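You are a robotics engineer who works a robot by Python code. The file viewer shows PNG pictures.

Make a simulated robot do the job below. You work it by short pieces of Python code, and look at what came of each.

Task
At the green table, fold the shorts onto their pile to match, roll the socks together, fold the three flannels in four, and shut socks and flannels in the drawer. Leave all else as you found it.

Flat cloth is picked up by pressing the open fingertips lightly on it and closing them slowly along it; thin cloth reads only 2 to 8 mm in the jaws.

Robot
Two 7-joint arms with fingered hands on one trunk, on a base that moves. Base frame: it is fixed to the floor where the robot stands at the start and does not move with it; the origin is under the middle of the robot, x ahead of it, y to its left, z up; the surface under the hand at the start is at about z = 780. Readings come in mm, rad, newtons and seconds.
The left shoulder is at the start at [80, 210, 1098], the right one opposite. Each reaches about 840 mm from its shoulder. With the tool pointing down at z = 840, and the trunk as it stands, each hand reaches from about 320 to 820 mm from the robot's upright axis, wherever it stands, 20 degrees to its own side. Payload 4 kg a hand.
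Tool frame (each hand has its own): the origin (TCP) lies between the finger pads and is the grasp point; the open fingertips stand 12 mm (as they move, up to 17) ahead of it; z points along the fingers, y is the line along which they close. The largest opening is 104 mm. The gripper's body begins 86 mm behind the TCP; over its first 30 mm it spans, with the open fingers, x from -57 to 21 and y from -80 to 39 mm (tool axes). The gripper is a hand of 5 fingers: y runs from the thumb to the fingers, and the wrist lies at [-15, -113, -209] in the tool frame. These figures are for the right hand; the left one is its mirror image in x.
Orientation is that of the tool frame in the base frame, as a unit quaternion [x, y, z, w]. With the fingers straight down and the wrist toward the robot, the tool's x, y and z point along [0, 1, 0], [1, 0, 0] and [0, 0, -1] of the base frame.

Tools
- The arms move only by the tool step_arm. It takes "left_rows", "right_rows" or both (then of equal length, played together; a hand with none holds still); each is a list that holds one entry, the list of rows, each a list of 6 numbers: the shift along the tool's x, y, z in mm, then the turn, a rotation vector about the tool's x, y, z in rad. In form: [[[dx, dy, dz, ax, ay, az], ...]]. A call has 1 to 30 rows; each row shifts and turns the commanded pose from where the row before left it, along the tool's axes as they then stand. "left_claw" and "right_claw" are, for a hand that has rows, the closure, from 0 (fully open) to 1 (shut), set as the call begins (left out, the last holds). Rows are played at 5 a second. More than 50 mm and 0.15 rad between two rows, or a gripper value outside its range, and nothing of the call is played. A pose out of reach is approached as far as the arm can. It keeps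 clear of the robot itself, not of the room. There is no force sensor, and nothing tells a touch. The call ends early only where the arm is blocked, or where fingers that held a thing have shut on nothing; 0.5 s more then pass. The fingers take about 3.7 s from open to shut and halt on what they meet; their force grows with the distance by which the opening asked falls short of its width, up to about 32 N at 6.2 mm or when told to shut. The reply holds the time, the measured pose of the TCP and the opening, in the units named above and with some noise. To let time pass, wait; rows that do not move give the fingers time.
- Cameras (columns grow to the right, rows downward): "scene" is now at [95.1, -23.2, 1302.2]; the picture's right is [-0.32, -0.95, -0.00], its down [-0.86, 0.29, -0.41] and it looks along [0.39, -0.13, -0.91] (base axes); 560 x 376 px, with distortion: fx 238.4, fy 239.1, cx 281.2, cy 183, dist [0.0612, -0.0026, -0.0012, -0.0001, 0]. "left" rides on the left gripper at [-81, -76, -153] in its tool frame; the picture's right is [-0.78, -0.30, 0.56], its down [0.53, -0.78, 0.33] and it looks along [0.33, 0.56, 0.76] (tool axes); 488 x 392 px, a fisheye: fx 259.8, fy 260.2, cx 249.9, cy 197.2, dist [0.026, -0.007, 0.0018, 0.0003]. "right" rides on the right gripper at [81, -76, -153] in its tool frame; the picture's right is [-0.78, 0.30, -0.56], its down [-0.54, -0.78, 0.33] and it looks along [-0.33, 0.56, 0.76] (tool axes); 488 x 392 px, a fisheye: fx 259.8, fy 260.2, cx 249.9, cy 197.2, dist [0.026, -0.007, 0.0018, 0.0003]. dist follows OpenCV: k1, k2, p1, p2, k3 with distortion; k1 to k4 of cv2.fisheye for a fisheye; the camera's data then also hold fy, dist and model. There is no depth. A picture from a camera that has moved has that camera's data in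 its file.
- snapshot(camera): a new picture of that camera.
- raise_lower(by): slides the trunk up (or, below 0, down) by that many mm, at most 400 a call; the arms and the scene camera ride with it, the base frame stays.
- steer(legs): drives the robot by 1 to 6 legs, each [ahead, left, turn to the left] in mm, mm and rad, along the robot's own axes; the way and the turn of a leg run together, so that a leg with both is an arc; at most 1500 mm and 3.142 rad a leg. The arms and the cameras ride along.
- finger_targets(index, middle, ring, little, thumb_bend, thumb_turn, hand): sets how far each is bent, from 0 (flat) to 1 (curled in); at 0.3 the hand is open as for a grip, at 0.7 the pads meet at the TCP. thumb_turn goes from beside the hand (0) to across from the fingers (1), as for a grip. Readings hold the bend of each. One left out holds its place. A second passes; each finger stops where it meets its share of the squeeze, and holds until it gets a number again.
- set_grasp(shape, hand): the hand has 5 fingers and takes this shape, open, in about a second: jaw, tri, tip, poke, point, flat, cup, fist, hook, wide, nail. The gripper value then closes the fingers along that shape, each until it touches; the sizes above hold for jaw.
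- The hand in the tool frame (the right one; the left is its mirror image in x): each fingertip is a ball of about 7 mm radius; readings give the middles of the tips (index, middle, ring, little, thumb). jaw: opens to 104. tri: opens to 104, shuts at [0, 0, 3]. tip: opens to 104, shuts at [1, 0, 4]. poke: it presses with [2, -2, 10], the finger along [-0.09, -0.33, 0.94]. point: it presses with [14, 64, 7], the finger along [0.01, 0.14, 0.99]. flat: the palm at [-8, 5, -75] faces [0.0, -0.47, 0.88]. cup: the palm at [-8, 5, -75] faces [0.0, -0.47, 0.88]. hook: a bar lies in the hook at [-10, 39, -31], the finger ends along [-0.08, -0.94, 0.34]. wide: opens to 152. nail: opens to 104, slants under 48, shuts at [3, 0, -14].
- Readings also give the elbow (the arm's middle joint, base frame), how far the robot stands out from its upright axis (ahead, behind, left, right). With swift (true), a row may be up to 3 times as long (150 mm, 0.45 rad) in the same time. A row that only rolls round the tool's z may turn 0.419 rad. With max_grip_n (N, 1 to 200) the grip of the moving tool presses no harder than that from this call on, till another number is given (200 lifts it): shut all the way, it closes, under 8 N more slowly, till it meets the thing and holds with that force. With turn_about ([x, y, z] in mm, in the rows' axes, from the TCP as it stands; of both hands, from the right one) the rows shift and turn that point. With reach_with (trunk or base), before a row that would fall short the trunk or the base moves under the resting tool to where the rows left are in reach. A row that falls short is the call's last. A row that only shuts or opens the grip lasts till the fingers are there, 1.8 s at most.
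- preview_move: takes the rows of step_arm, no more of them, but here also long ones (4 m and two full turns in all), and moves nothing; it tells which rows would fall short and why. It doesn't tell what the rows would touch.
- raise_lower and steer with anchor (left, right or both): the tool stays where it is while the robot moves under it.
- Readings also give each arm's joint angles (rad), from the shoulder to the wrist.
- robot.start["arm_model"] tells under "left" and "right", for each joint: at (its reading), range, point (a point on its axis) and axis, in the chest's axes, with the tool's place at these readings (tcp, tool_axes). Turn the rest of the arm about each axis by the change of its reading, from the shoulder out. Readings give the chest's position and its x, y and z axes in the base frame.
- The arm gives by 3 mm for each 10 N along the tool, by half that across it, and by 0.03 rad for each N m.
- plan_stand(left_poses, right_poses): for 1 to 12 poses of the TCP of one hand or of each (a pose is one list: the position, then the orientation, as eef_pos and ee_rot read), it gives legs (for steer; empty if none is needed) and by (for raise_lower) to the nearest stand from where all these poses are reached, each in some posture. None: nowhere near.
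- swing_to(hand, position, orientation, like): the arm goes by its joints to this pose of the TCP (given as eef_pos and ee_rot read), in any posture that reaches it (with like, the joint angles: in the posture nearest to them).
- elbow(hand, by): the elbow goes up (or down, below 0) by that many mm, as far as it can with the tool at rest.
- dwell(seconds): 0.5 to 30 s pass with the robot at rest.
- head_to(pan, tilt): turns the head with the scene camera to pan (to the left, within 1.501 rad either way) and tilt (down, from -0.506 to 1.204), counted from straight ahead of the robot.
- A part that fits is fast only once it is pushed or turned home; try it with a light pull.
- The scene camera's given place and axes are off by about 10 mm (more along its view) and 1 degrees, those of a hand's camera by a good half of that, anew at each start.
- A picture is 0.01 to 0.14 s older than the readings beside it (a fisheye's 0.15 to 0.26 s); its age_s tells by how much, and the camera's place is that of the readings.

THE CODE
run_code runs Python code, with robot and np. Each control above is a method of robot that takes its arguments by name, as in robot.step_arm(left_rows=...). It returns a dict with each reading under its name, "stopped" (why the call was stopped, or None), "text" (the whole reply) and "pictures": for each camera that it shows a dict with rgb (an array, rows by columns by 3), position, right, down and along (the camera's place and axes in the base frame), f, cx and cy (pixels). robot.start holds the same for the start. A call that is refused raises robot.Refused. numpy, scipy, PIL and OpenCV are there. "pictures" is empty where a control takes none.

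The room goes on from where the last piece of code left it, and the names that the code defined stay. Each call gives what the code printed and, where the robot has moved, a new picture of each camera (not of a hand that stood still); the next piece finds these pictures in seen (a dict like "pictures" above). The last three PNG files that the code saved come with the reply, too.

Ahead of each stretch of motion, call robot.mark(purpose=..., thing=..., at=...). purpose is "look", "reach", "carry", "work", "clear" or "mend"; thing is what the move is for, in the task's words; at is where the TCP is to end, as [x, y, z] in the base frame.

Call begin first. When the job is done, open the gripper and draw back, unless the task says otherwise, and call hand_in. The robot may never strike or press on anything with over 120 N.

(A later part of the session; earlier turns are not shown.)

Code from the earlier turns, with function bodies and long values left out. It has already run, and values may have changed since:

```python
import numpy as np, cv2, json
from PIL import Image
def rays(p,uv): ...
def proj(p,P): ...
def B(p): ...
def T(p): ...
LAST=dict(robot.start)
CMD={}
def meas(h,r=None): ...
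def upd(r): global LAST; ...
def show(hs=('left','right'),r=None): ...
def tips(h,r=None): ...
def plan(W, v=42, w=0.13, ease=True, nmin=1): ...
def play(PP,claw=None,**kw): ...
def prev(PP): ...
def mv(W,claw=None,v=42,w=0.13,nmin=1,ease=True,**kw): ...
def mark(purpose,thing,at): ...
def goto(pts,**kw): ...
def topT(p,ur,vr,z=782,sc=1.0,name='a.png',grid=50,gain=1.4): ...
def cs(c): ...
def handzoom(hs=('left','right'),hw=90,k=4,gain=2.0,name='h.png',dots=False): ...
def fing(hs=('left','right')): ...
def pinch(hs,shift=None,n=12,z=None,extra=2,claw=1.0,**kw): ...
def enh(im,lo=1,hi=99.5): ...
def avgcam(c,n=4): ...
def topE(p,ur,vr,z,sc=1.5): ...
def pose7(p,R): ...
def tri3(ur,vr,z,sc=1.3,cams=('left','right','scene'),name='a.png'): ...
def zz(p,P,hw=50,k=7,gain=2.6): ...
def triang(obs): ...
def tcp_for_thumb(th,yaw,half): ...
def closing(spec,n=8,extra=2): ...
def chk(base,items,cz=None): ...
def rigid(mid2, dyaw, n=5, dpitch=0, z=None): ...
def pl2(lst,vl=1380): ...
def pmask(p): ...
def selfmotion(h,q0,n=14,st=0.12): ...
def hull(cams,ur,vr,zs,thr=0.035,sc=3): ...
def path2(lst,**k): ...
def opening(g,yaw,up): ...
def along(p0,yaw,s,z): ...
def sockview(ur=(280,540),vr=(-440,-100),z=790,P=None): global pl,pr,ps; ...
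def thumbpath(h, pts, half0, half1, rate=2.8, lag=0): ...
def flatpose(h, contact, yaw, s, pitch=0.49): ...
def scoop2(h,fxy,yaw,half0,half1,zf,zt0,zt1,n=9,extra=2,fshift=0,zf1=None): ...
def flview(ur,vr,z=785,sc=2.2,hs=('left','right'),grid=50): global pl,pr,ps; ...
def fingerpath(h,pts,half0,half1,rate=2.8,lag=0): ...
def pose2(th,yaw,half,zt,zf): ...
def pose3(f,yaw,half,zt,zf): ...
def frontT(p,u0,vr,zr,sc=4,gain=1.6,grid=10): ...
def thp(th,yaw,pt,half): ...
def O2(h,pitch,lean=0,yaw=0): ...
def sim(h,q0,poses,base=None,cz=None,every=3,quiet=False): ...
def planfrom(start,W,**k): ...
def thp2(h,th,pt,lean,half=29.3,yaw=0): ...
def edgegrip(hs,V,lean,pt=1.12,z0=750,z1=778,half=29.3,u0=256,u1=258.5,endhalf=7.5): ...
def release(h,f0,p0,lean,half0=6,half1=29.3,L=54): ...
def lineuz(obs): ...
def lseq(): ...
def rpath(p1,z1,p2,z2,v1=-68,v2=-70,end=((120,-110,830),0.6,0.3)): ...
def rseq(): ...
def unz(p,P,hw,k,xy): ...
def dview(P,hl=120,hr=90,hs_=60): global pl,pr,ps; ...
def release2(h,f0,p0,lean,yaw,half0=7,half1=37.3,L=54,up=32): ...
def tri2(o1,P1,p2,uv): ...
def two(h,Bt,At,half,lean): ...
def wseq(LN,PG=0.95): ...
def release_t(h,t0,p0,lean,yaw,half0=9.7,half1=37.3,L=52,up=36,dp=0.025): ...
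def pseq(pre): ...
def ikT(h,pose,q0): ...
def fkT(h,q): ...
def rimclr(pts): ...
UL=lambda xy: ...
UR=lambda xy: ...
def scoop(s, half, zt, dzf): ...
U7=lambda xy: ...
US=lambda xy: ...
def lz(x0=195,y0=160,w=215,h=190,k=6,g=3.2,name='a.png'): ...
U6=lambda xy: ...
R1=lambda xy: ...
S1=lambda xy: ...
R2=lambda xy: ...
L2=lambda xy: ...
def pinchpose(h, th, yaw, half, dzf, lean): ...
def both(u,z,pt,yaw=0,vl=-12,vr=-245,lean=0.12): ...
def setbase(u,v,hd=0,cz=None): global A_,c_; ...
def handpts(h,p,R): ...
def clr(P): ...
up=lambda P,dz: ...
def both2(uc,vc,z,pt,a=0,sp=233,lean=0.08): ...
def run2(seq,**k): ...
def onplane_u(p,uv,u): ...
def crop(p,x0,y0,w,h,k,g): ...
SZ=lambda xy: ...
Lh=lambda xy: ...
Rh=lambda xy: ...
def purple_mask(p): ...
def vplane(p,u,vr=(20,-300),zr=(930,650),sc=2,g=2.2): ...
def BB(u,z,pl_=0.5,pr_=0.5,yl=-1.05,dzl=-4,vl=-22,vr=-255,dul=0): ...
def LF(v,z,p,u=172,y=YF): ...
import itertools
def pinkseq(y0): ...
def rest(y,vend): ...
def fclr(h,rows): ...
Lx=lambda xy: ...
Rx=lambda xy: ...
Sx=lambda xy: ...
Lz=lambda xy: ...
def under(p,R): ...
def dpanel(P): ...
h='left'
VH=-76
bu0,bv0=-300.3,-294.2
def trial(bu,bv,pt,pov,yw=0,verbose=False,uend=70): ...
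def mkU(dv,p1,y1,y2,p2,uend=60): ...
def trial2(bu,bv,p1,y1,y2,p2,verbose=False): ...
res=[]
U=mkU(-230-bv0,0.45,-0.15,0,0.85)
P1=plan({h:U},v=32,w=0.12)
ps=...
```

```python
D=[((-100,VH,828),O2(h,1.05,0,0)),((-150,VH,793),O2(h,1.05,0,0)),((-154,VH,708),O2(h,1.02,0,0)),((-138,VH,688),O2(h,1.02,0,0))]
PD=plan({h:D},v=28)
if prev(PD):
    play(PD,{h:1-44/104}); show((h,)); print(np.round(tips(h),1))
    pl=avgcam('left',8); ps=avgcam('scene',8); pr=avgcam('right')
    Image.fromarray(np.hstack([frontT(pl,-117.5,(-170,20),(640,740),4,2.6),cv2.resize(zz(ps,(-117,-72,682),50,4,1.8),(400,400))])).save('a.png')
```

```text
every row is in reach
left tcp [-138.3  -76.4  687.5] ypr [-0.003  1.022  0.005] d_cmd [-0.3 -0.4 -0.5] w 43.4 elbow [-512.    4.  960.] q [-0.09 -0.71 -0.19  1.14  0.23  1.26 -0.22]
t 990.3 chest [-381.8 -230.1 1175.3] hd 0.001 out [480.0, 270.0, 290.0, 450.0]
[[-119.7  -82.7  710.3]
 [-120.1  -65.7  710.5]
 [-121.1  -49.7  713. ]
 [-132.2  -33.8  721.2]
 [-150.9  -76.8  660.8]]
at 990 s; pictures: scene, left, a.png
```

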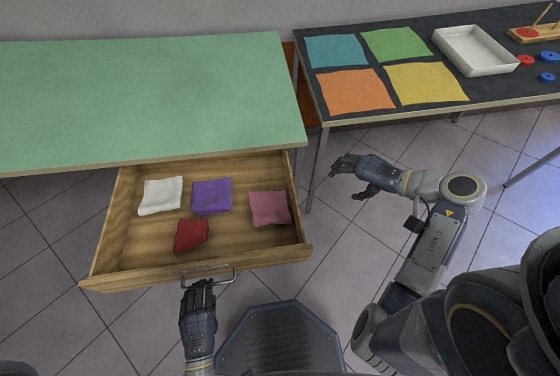

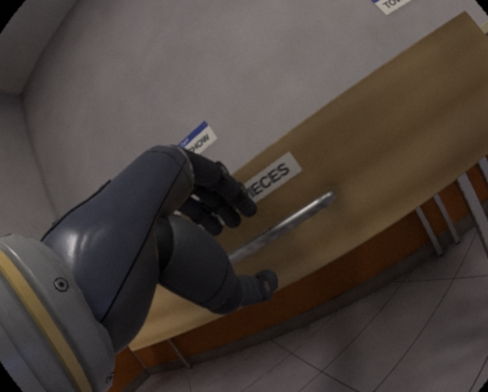

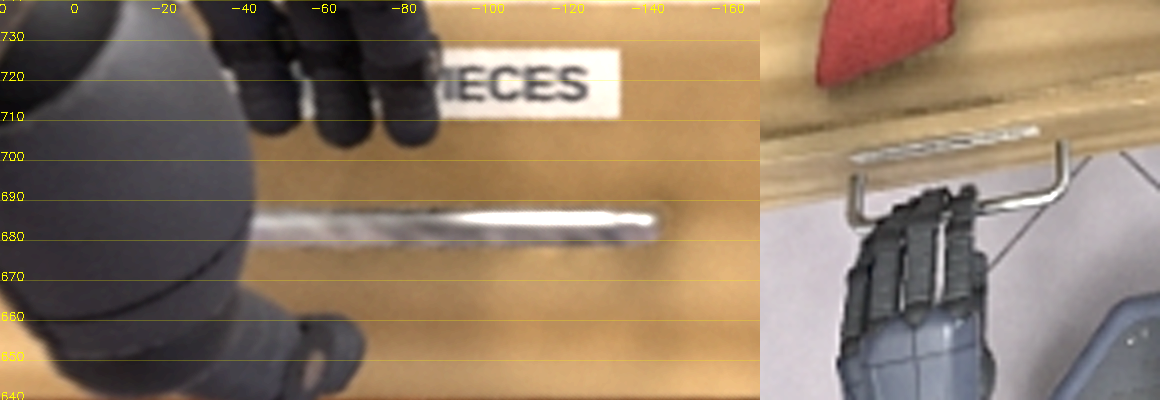

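```python
RH=O2(h,1.05,0,0)
mv({h:[((-114.5,VH,681.5),RH)]},v=10)
mv({h:[((-110.7,VH,680),RH)]},{h:1},nmin=8,ease=False,max_grip_n=15); show((h,)); fing((h,))
mark('work','drawer',(241.5,VH,680))
mv({h:[((226,VH,680),RH)]},v=18); show((h,)); fing((h,))
pl=avgcam('left',6); ps=avgcam('scene',6); pr=avgcam('right',6)
Image.fromarray(np.hstack([zz(pr,(260,-330,720),50,7,3.0),zz(ps,(260,-300,740),50,7,1.8)])).save('a.png')
```

```text
left tcp [-111.4  -76.5  680. ] ypr [-0.01   1.045  0.01 ] d_cmd [-0.7 -0.5  0. ] w 0.0 elbow [-493.    2.  944.] q [-0.09 -0.62 -0.18  1.09  0.23  1.26 -0.21]
t 994.4 chest [-381.9 -230.1 1175.3] hd 0.001 out [480.0, 270.0, 290.0, 450.0]
left bend [0.71, 0.72, 0.71, 0.7, 0.71, 1.0] tips(tool) [[-6.9, 2.9, 3.8], [10.9, 0.5, 2.0], [0.4, -5.8, 2.6]] tipz [680.6 679.5 682.6 673.7]
left tcp [225.9 -77.2 678.1] ypr [ 1.000e-03  1.048e+00 -2.000e-03] d_cmd [-0.1 -1.2 -1.9] w 0.0 elbow [-238.  -23.  882.] q [-0.09  0.28 -0.11  0.51  0.25  0.92 -0.14]
t 999.0 chest [-379.8 -230.1 1175.7] hd 0.001 out [620.0, 270.0, 280.0, 440.0]
left bend [0.71, 0.72, 0.72, 0.71, 0.71, 1.0] tips(tool) [[-6.6, 3.0, 5.0], [10.9, 0.5, 2.0], [0.6, -4.8, 2.0]] tipz [678.2 677.5 679.9 672.9]
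at 999 s; pictures: scene, left, a.png
```

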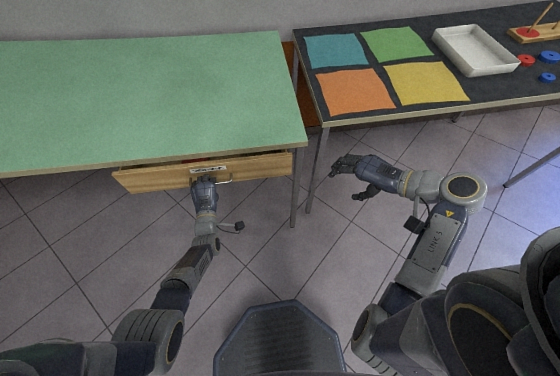

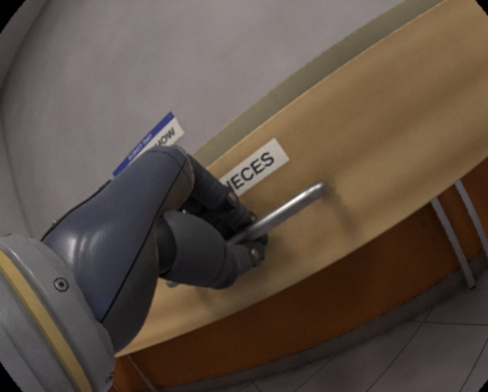

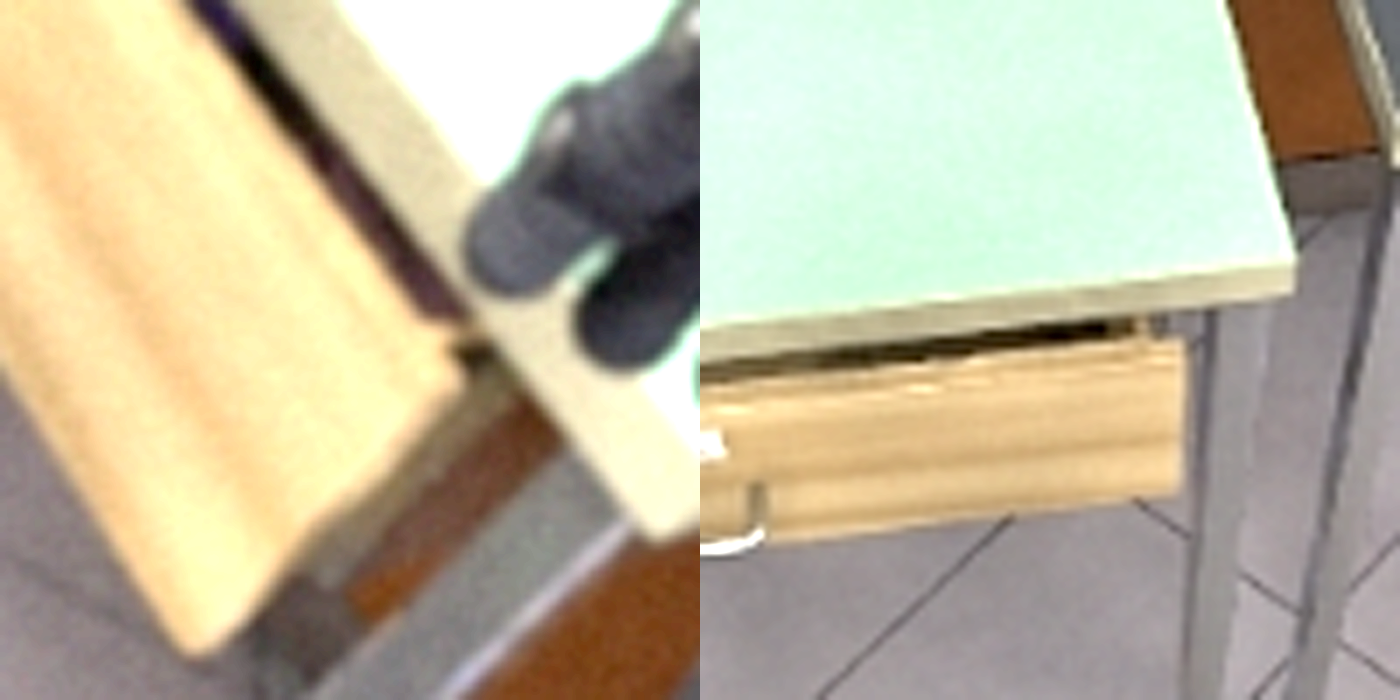

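```python
for u in (240,244,248,252,256,260):
    r=mv({h:[((u,VH,680),RH)]},v=6,ease=False)
    lag=u-T(meas(h)[0])[0]; print(u,round(lag,1),r['left_bend'],r['stopped'])
    if lag>1.6 or r['stopped']: break
show((h,)); fing((h,))
pl=avgcam('left',6); ps=avgcam('scene',6); pr=avgcam('right',6)
Image.fromarray(np.hstack([zz(pr,(260,-330,720),50,7,3.0),zz(ps,(260,-300,740),50,7,1.8)])).save('a.png')
```

```text
240 1.0 [0.71, 0.72, 0.72, 0.71, 0.71, 1.0] None
244 0.5 [0.71, 0.72, 0.72, 0.71, 0.71, 1.0] None
248 0.5 [0.71, 0.72, 0.72, 0.71, 0.71, 1.0] None
252 1.3 [0.71, 0.72, 0.72, 0.71, 0.71, 1.0] None
256 0.8 [0.71, 0.72, 0.72, 0.71, 0.71, 1.0] None
260 1.1 [0.71, 0.72, 0.72, 0.72, 0.71, 1.0] None
left tcp [258.9 -76.8 676.8] ypr [ 0.004  1.046 -0.003] d_cmd [-1.1 -0.8 -3.2] w 0.0 elbow [-191.  -29.  897.] q [-0.1   0.45 -0.11  0.27  0.25  0.98 -0.12]
t 1002.6 chest [-379.6 -230.  1175.7] hd 0.001 out [660.0, 270.0, 280.0, 440.0]
left bend [0.71, 0.72, 0.72, 0.72, 0.71, 1.0] tips(tool) [[-6.6, 3.0, 5.0], [10.9, 0.5, 2.0], [0.6, -4.8, 2.0]] tipz [676.9 676.2 678.6 671.6]
at 1003 s; pictures: scene, left, a.png
```

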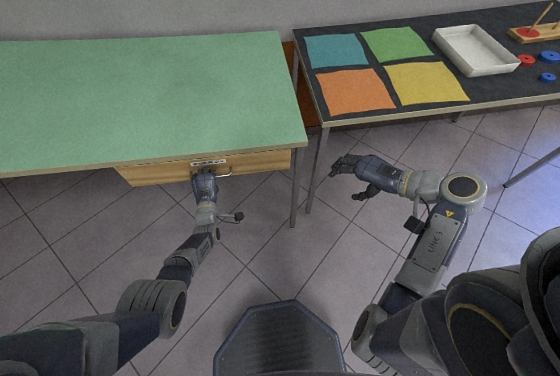

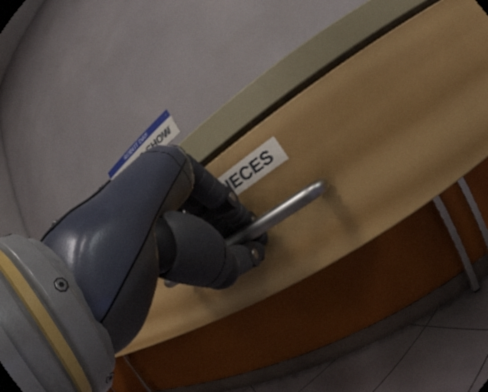

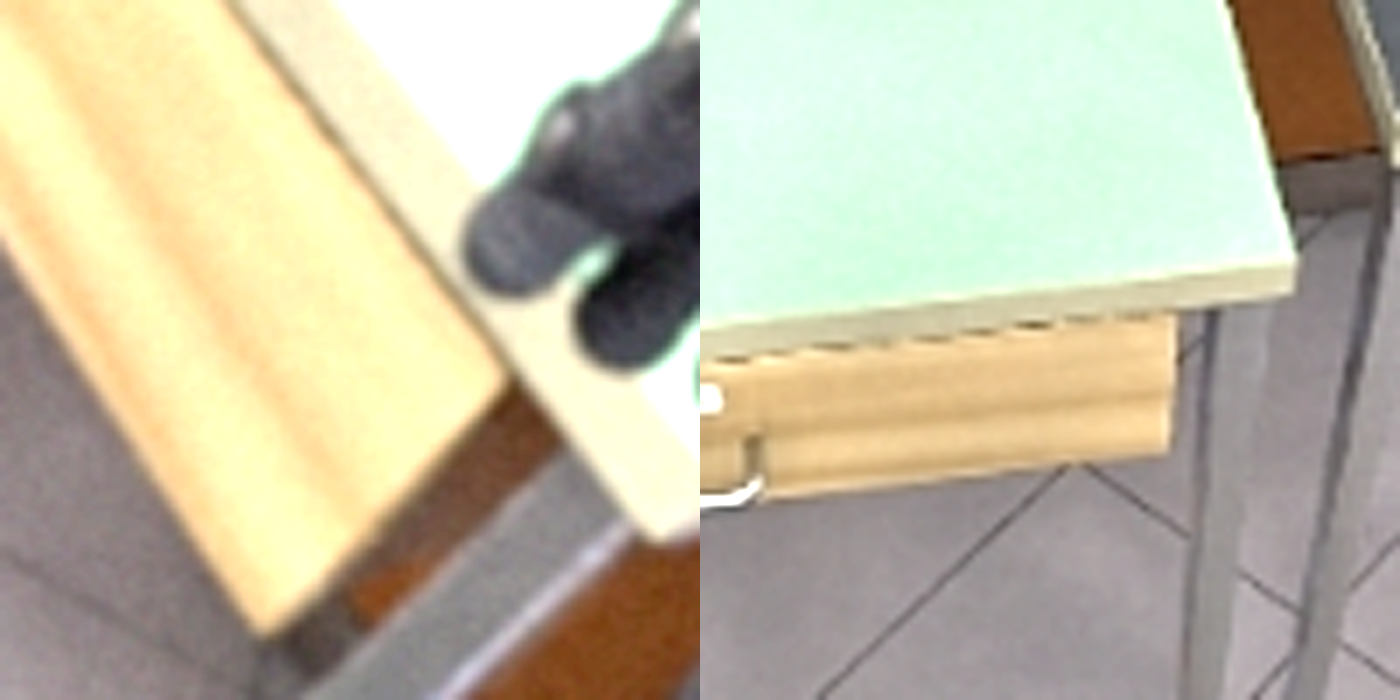

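```python
pl=avgcam('left',8)
print(T(pl['position']))
for uv in ([322,186],[290,208],[260,227]):
    o=T(pl['position']); d=T(rays(pl,[uv])[0]); print(np.round(o+d*(682.4-o[2])/d[2],1))
Image.fromarray(np.hstack([frontT(pl,234.7,(-170,0),(650,790),4,2.6),frontT(pl,268,(-200,-30),(650,790),4,2.6)])).save('a.png')
a=frontT(ps,234.7,(-170,30),(640,790),4,1.6); b=frontT(ps,268,(-420,-220),(640,790),4,1.6); Image.fromarray(np.hstack([a,b])).save('h.png')
# the drawer as the start picture shows it
s0=robot.start['pictures']['scene']; Image.fromarray(np.hstack([frontT(s0,234.7,(-170,30),(640,790),4,1.6),frontT(s0,268,(-420,-220),(640,790),4,1.6)])).save('b.png'); print(T(s0['position']),T(ps['position']))
```

```text
[  87.78950078 -156.13405655  686.20919145]
[ 293.2 -139.5  682.4]
[ 263.  -115.3  682.4]
[270.  -86.4 682.4]
[  96.71573086  -15.11017552 1302.2       ] [-272.40716803 -248.07876432 1387.38339806]
at 1003 s; pictures: a.png, h.png, b.png
```

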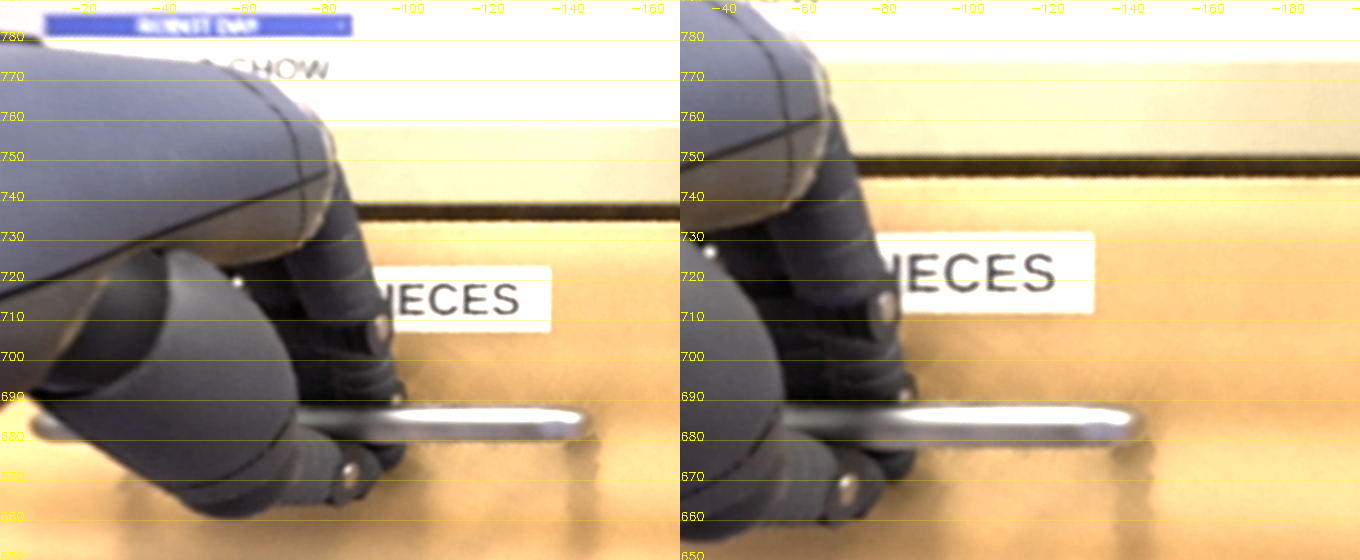

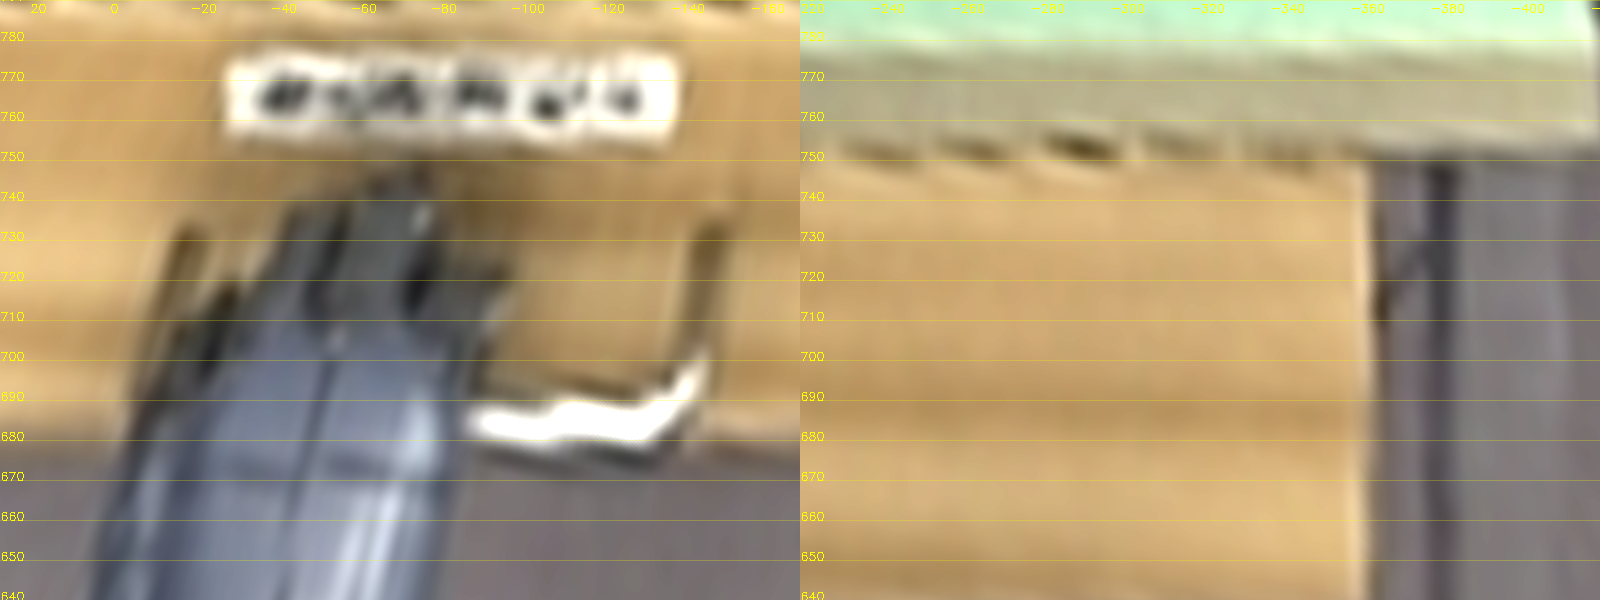

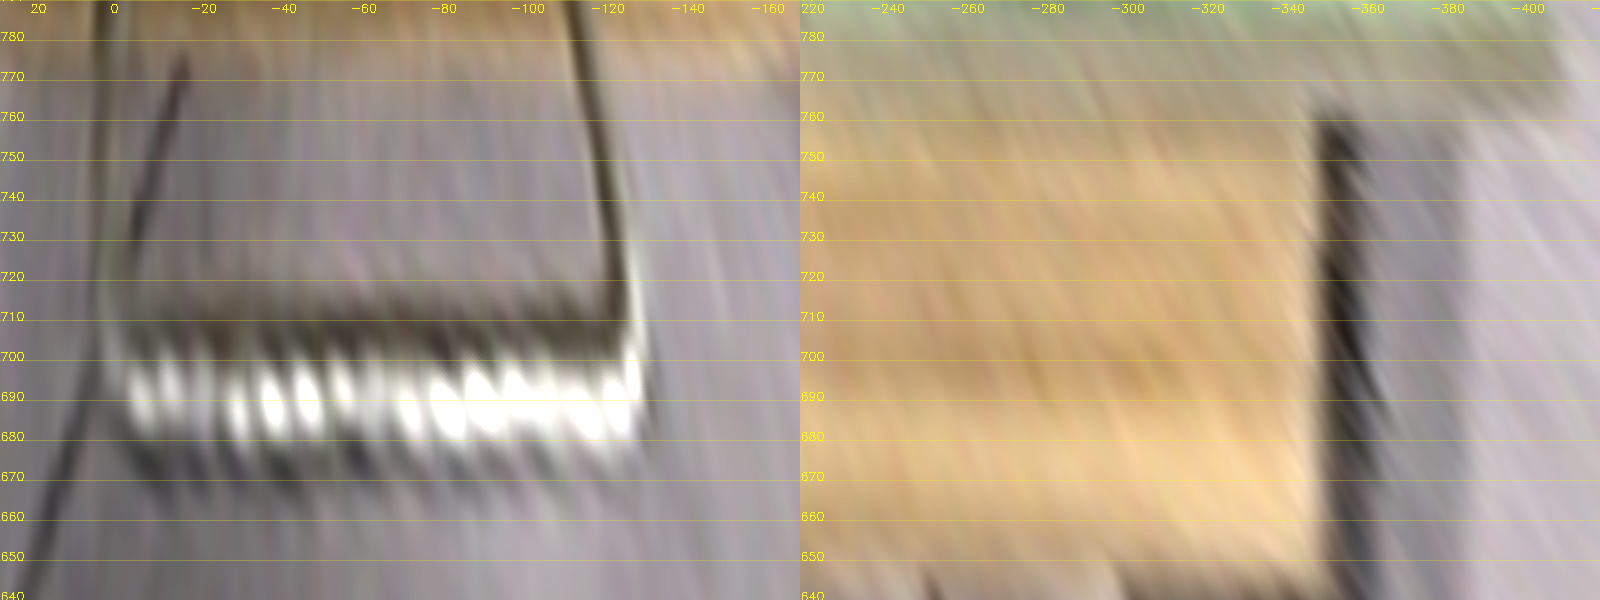

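```python
P_=plan({h:[((263.5,VH,681),RH)]},v=3,ease=False)
if prev(P_):
    r=play(P_); print(round(263.5-T(meas(h)[0])[0],1)); show((h,)); fing((h,))
    pl2=avgcam('left',8); pr2=avgcam('right',10)
    def shift(a,b,box):
        x0,y0,x1,y1=box; f=lambda p:cv2.cvtColor(np.clip(p['rgb'],0,255).astype(np.uint8),cv2.COLOR_RGB2GRAY)[y0:y1,x0:x1].astype(np.float32)
        return np.round(cv2.phaseCorrelate(f(a),f(b),cv2.createHanningWindow((x1-x0,y1-y0),cv2.CV_32F))[0],2)
    c=np.round(proj(pr2,B((268,-362,640)))[0]).astype(int); print(c,shift(pr,pr2,(c[0]-20,c[1]-20,c[0]+20,c[1]+20)),'px per mm',np.round(proj(pr2,B((269,-362,640)))[0]-proj(pr2,B((268,-362,640)))[0],2))
```

```text
every row is in reach
3.0
left tcp [260.5 -76.8 677.1] ypr [ 0.004  1.046 -0.003] d_cmd [-3.  -0.8 -3.9] w 0.0 elbow [-187.  -30.  898.] q [-0.1   0.46 -0.11  0.25  0.25  0.99 -0.11]
t 1003.4 chest [-380.3 -230.  1175.7] hd 0.001 out [660.0, 270.0, 280.0, 440.0]
left bend [0.71, 0.72, 0.72, 0.72, 0.71, 1.0] tips(tool) [[-5.6, 0.6, 3.3], [10.9, 0.5, 2.0], [1.2, -6.0, 2.5]] tipz [676.  676.5 678.9 670.7]
[224 255] [-0.07 -0.09] px per mm [ 0.32 -0.09]
at 1003 s; pictures: scene
```

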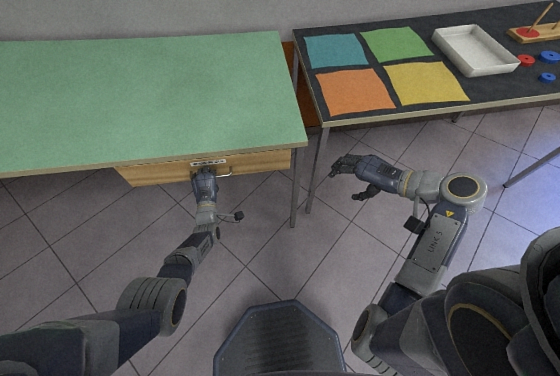

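```python
mark('clear','drawer',(90,-60,740))
rows=[(B((u,VH,z)),RH) for u,z in ((258,681),(255.5,682),(253,683),(251,683.5),(249,684),(246,684),(241,684),(232,684))]
play({h:rows},{h:1-44/104},max_grip_n=200); print(np.round(tips(h),1))
W={h:[((185,VH,688),RH),((90,-60,740),O2(h,0.95,0,0))],'right':[(T(CMD['right'][0]),None),(T(CMD['right'][0]),None)]}
PP=plan(W,v=26)
if prev(PP):
    play(PP,{h:0,'right':0}); show()
pl=avgcam('left',6); ps=avgcam('scene',8); pr3=avgcam('right',10)
print(shift(pr2,pr3,(c[0]-20,c[1]-20,c[0]+20,c[1]+20)))
Image.fromarray(np.hstack([frontT(ps,234.7,(-170,30),(640,790),4,1.6),cv2.resize(zz(pr3,(260,-330,720),50,6,3.0),(600,600))])).save('a.png')
```

```text
[[251.3 -81.5 708.2]
 [250.8 -65.6 707.9]
 [247.3 -48.7 710.5]
 [237.7 -35.  717.2]
 [219.9 -76.2 657.6]]
every row is in reach
left tcp [ 90.3 -60.6 739.7] ypr [ 0.006  0.952 -0.009] d_cmd [ 0.3 -0.6 -0.3] w 95.4 elbow [-417.  -11.  898.] q [-0.07 -0.32 -0.05  1.38  0.23  0.55 -0.21]
right tcp [  32.4 -459.   861. ] ypr [0.754 0.5   0.054] d_cmd [ 1.3 -0.6 -0.7] w 96.5 elbow [-301. -426.  875.] q [-0.02  0.05  0.75  1.86 -2.02  1.68  1.93]
t 1007.7 chest [-381.1 -230.1 1175.7] hd 0.001 out [520.0, 270.0, 280.0, 450.0]
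[ 0.13 -0.16]
at 1021 s; pictures: scene, right, left, a.png
```

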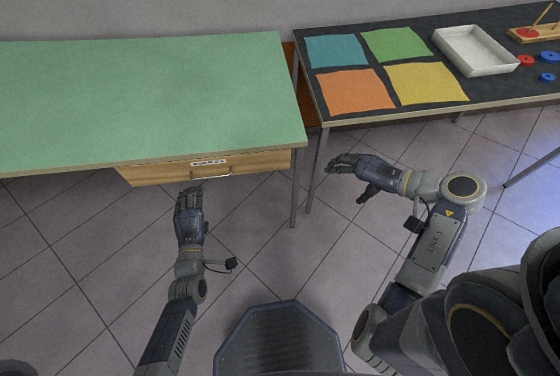

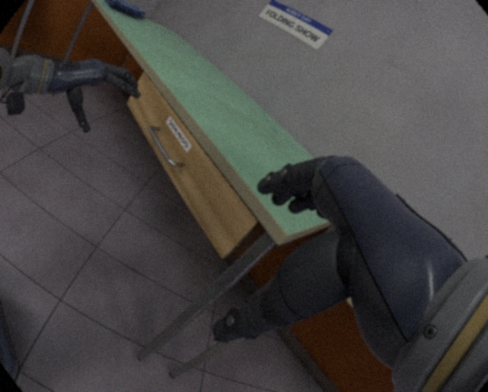

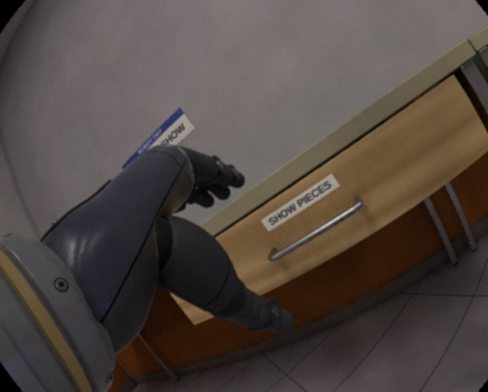

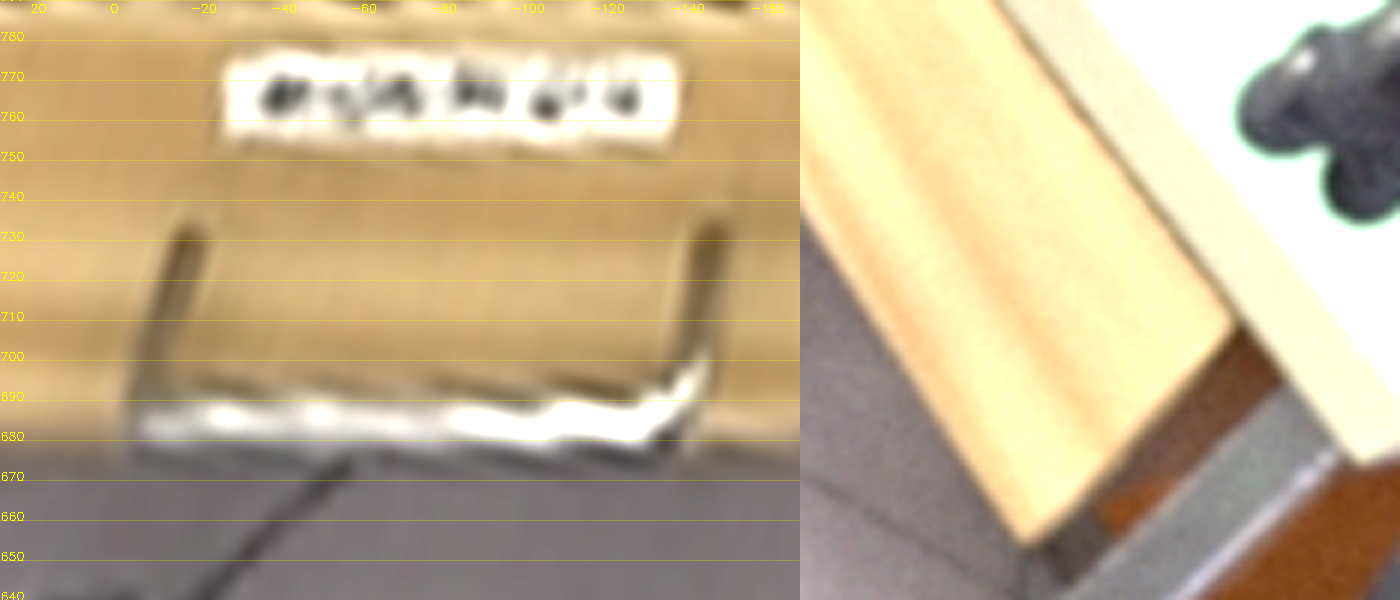

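```python
mark('look','shorts',T(CMD['left'][0]))
upd(robot.head_to(pan=0.95,tilt=0.5))
ps=avgcam('scene',10)
Image.fromarray(cv2.resize(np.clip(ps['rgb']*1.3,0,255).astype(np.uint8),None,fx=3,fy=3,interpolation=cv2.INTER_CUBIC)).save('s.png')
```

```text
at 1029 s; pictures: scene, s.png
```

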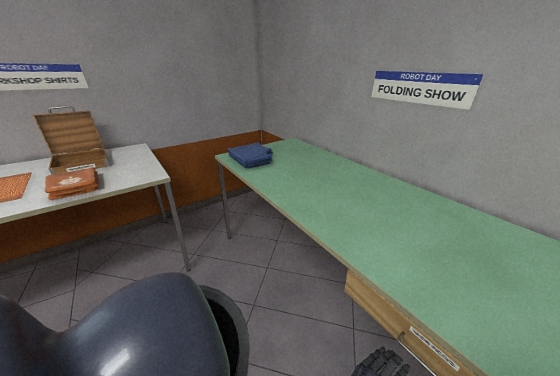

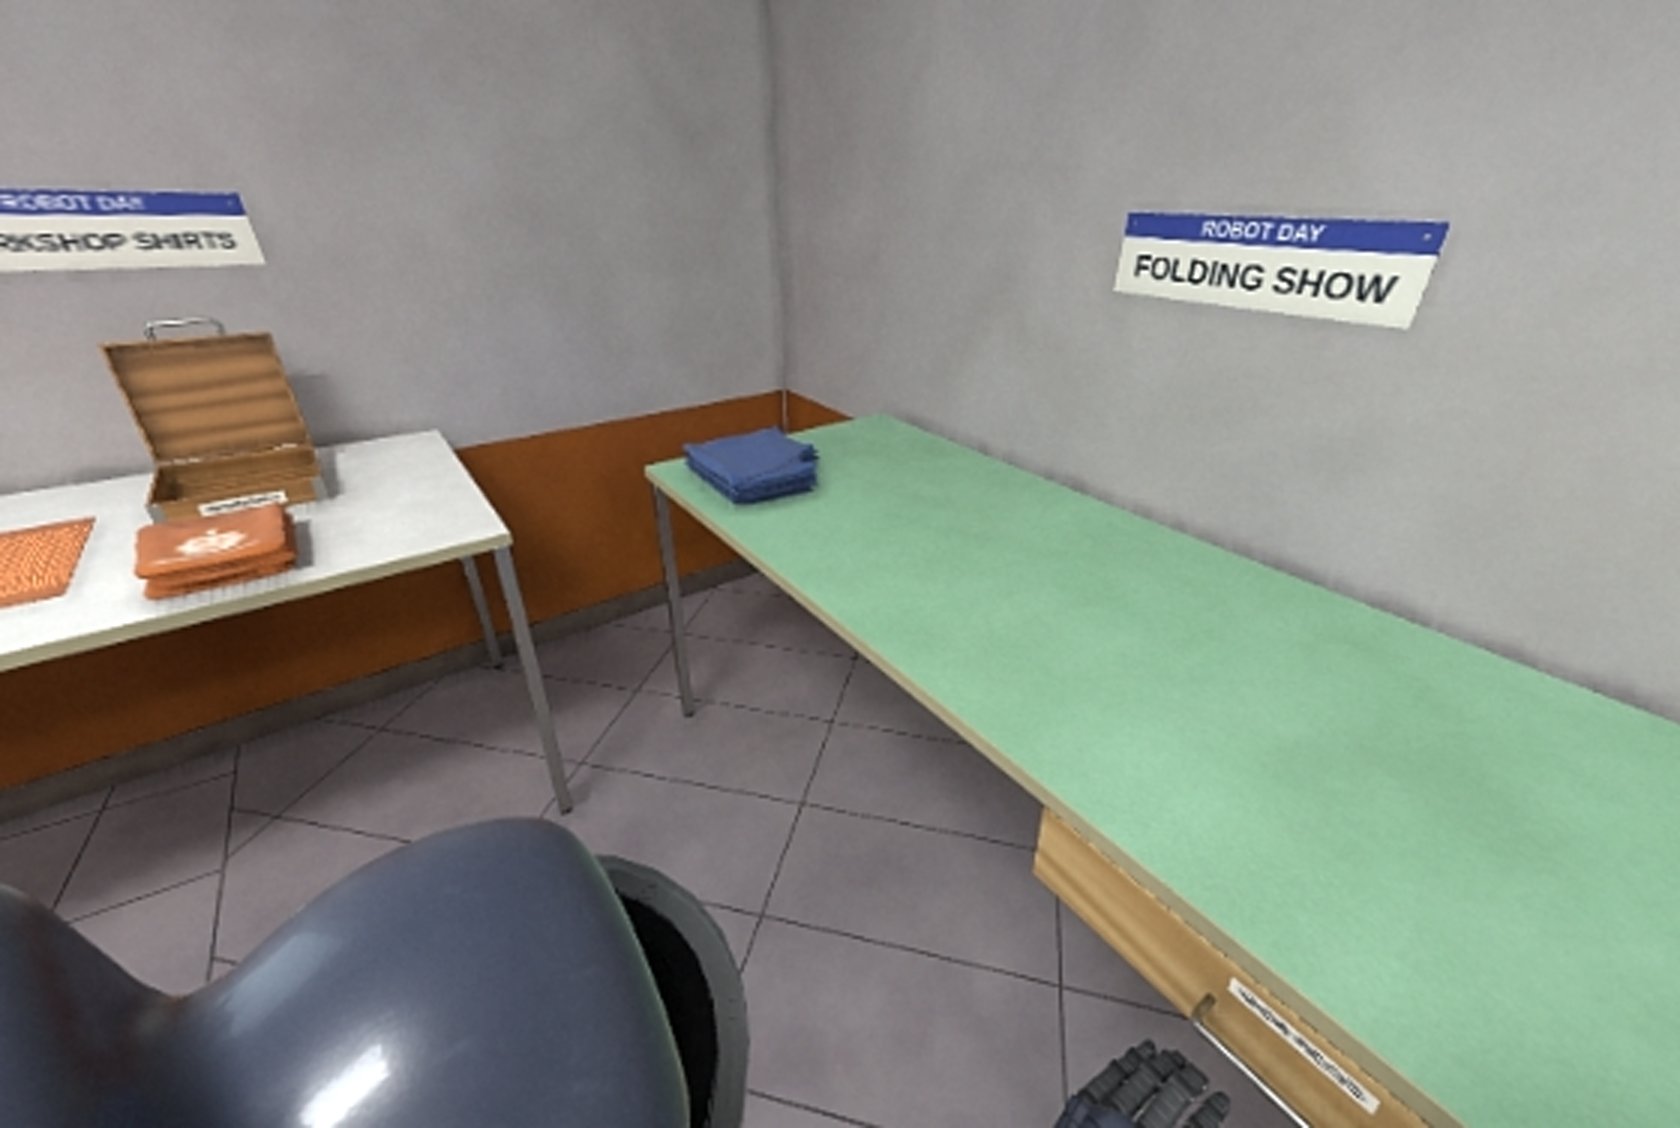

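Request:
hand_in()

```text
Handed in.
```

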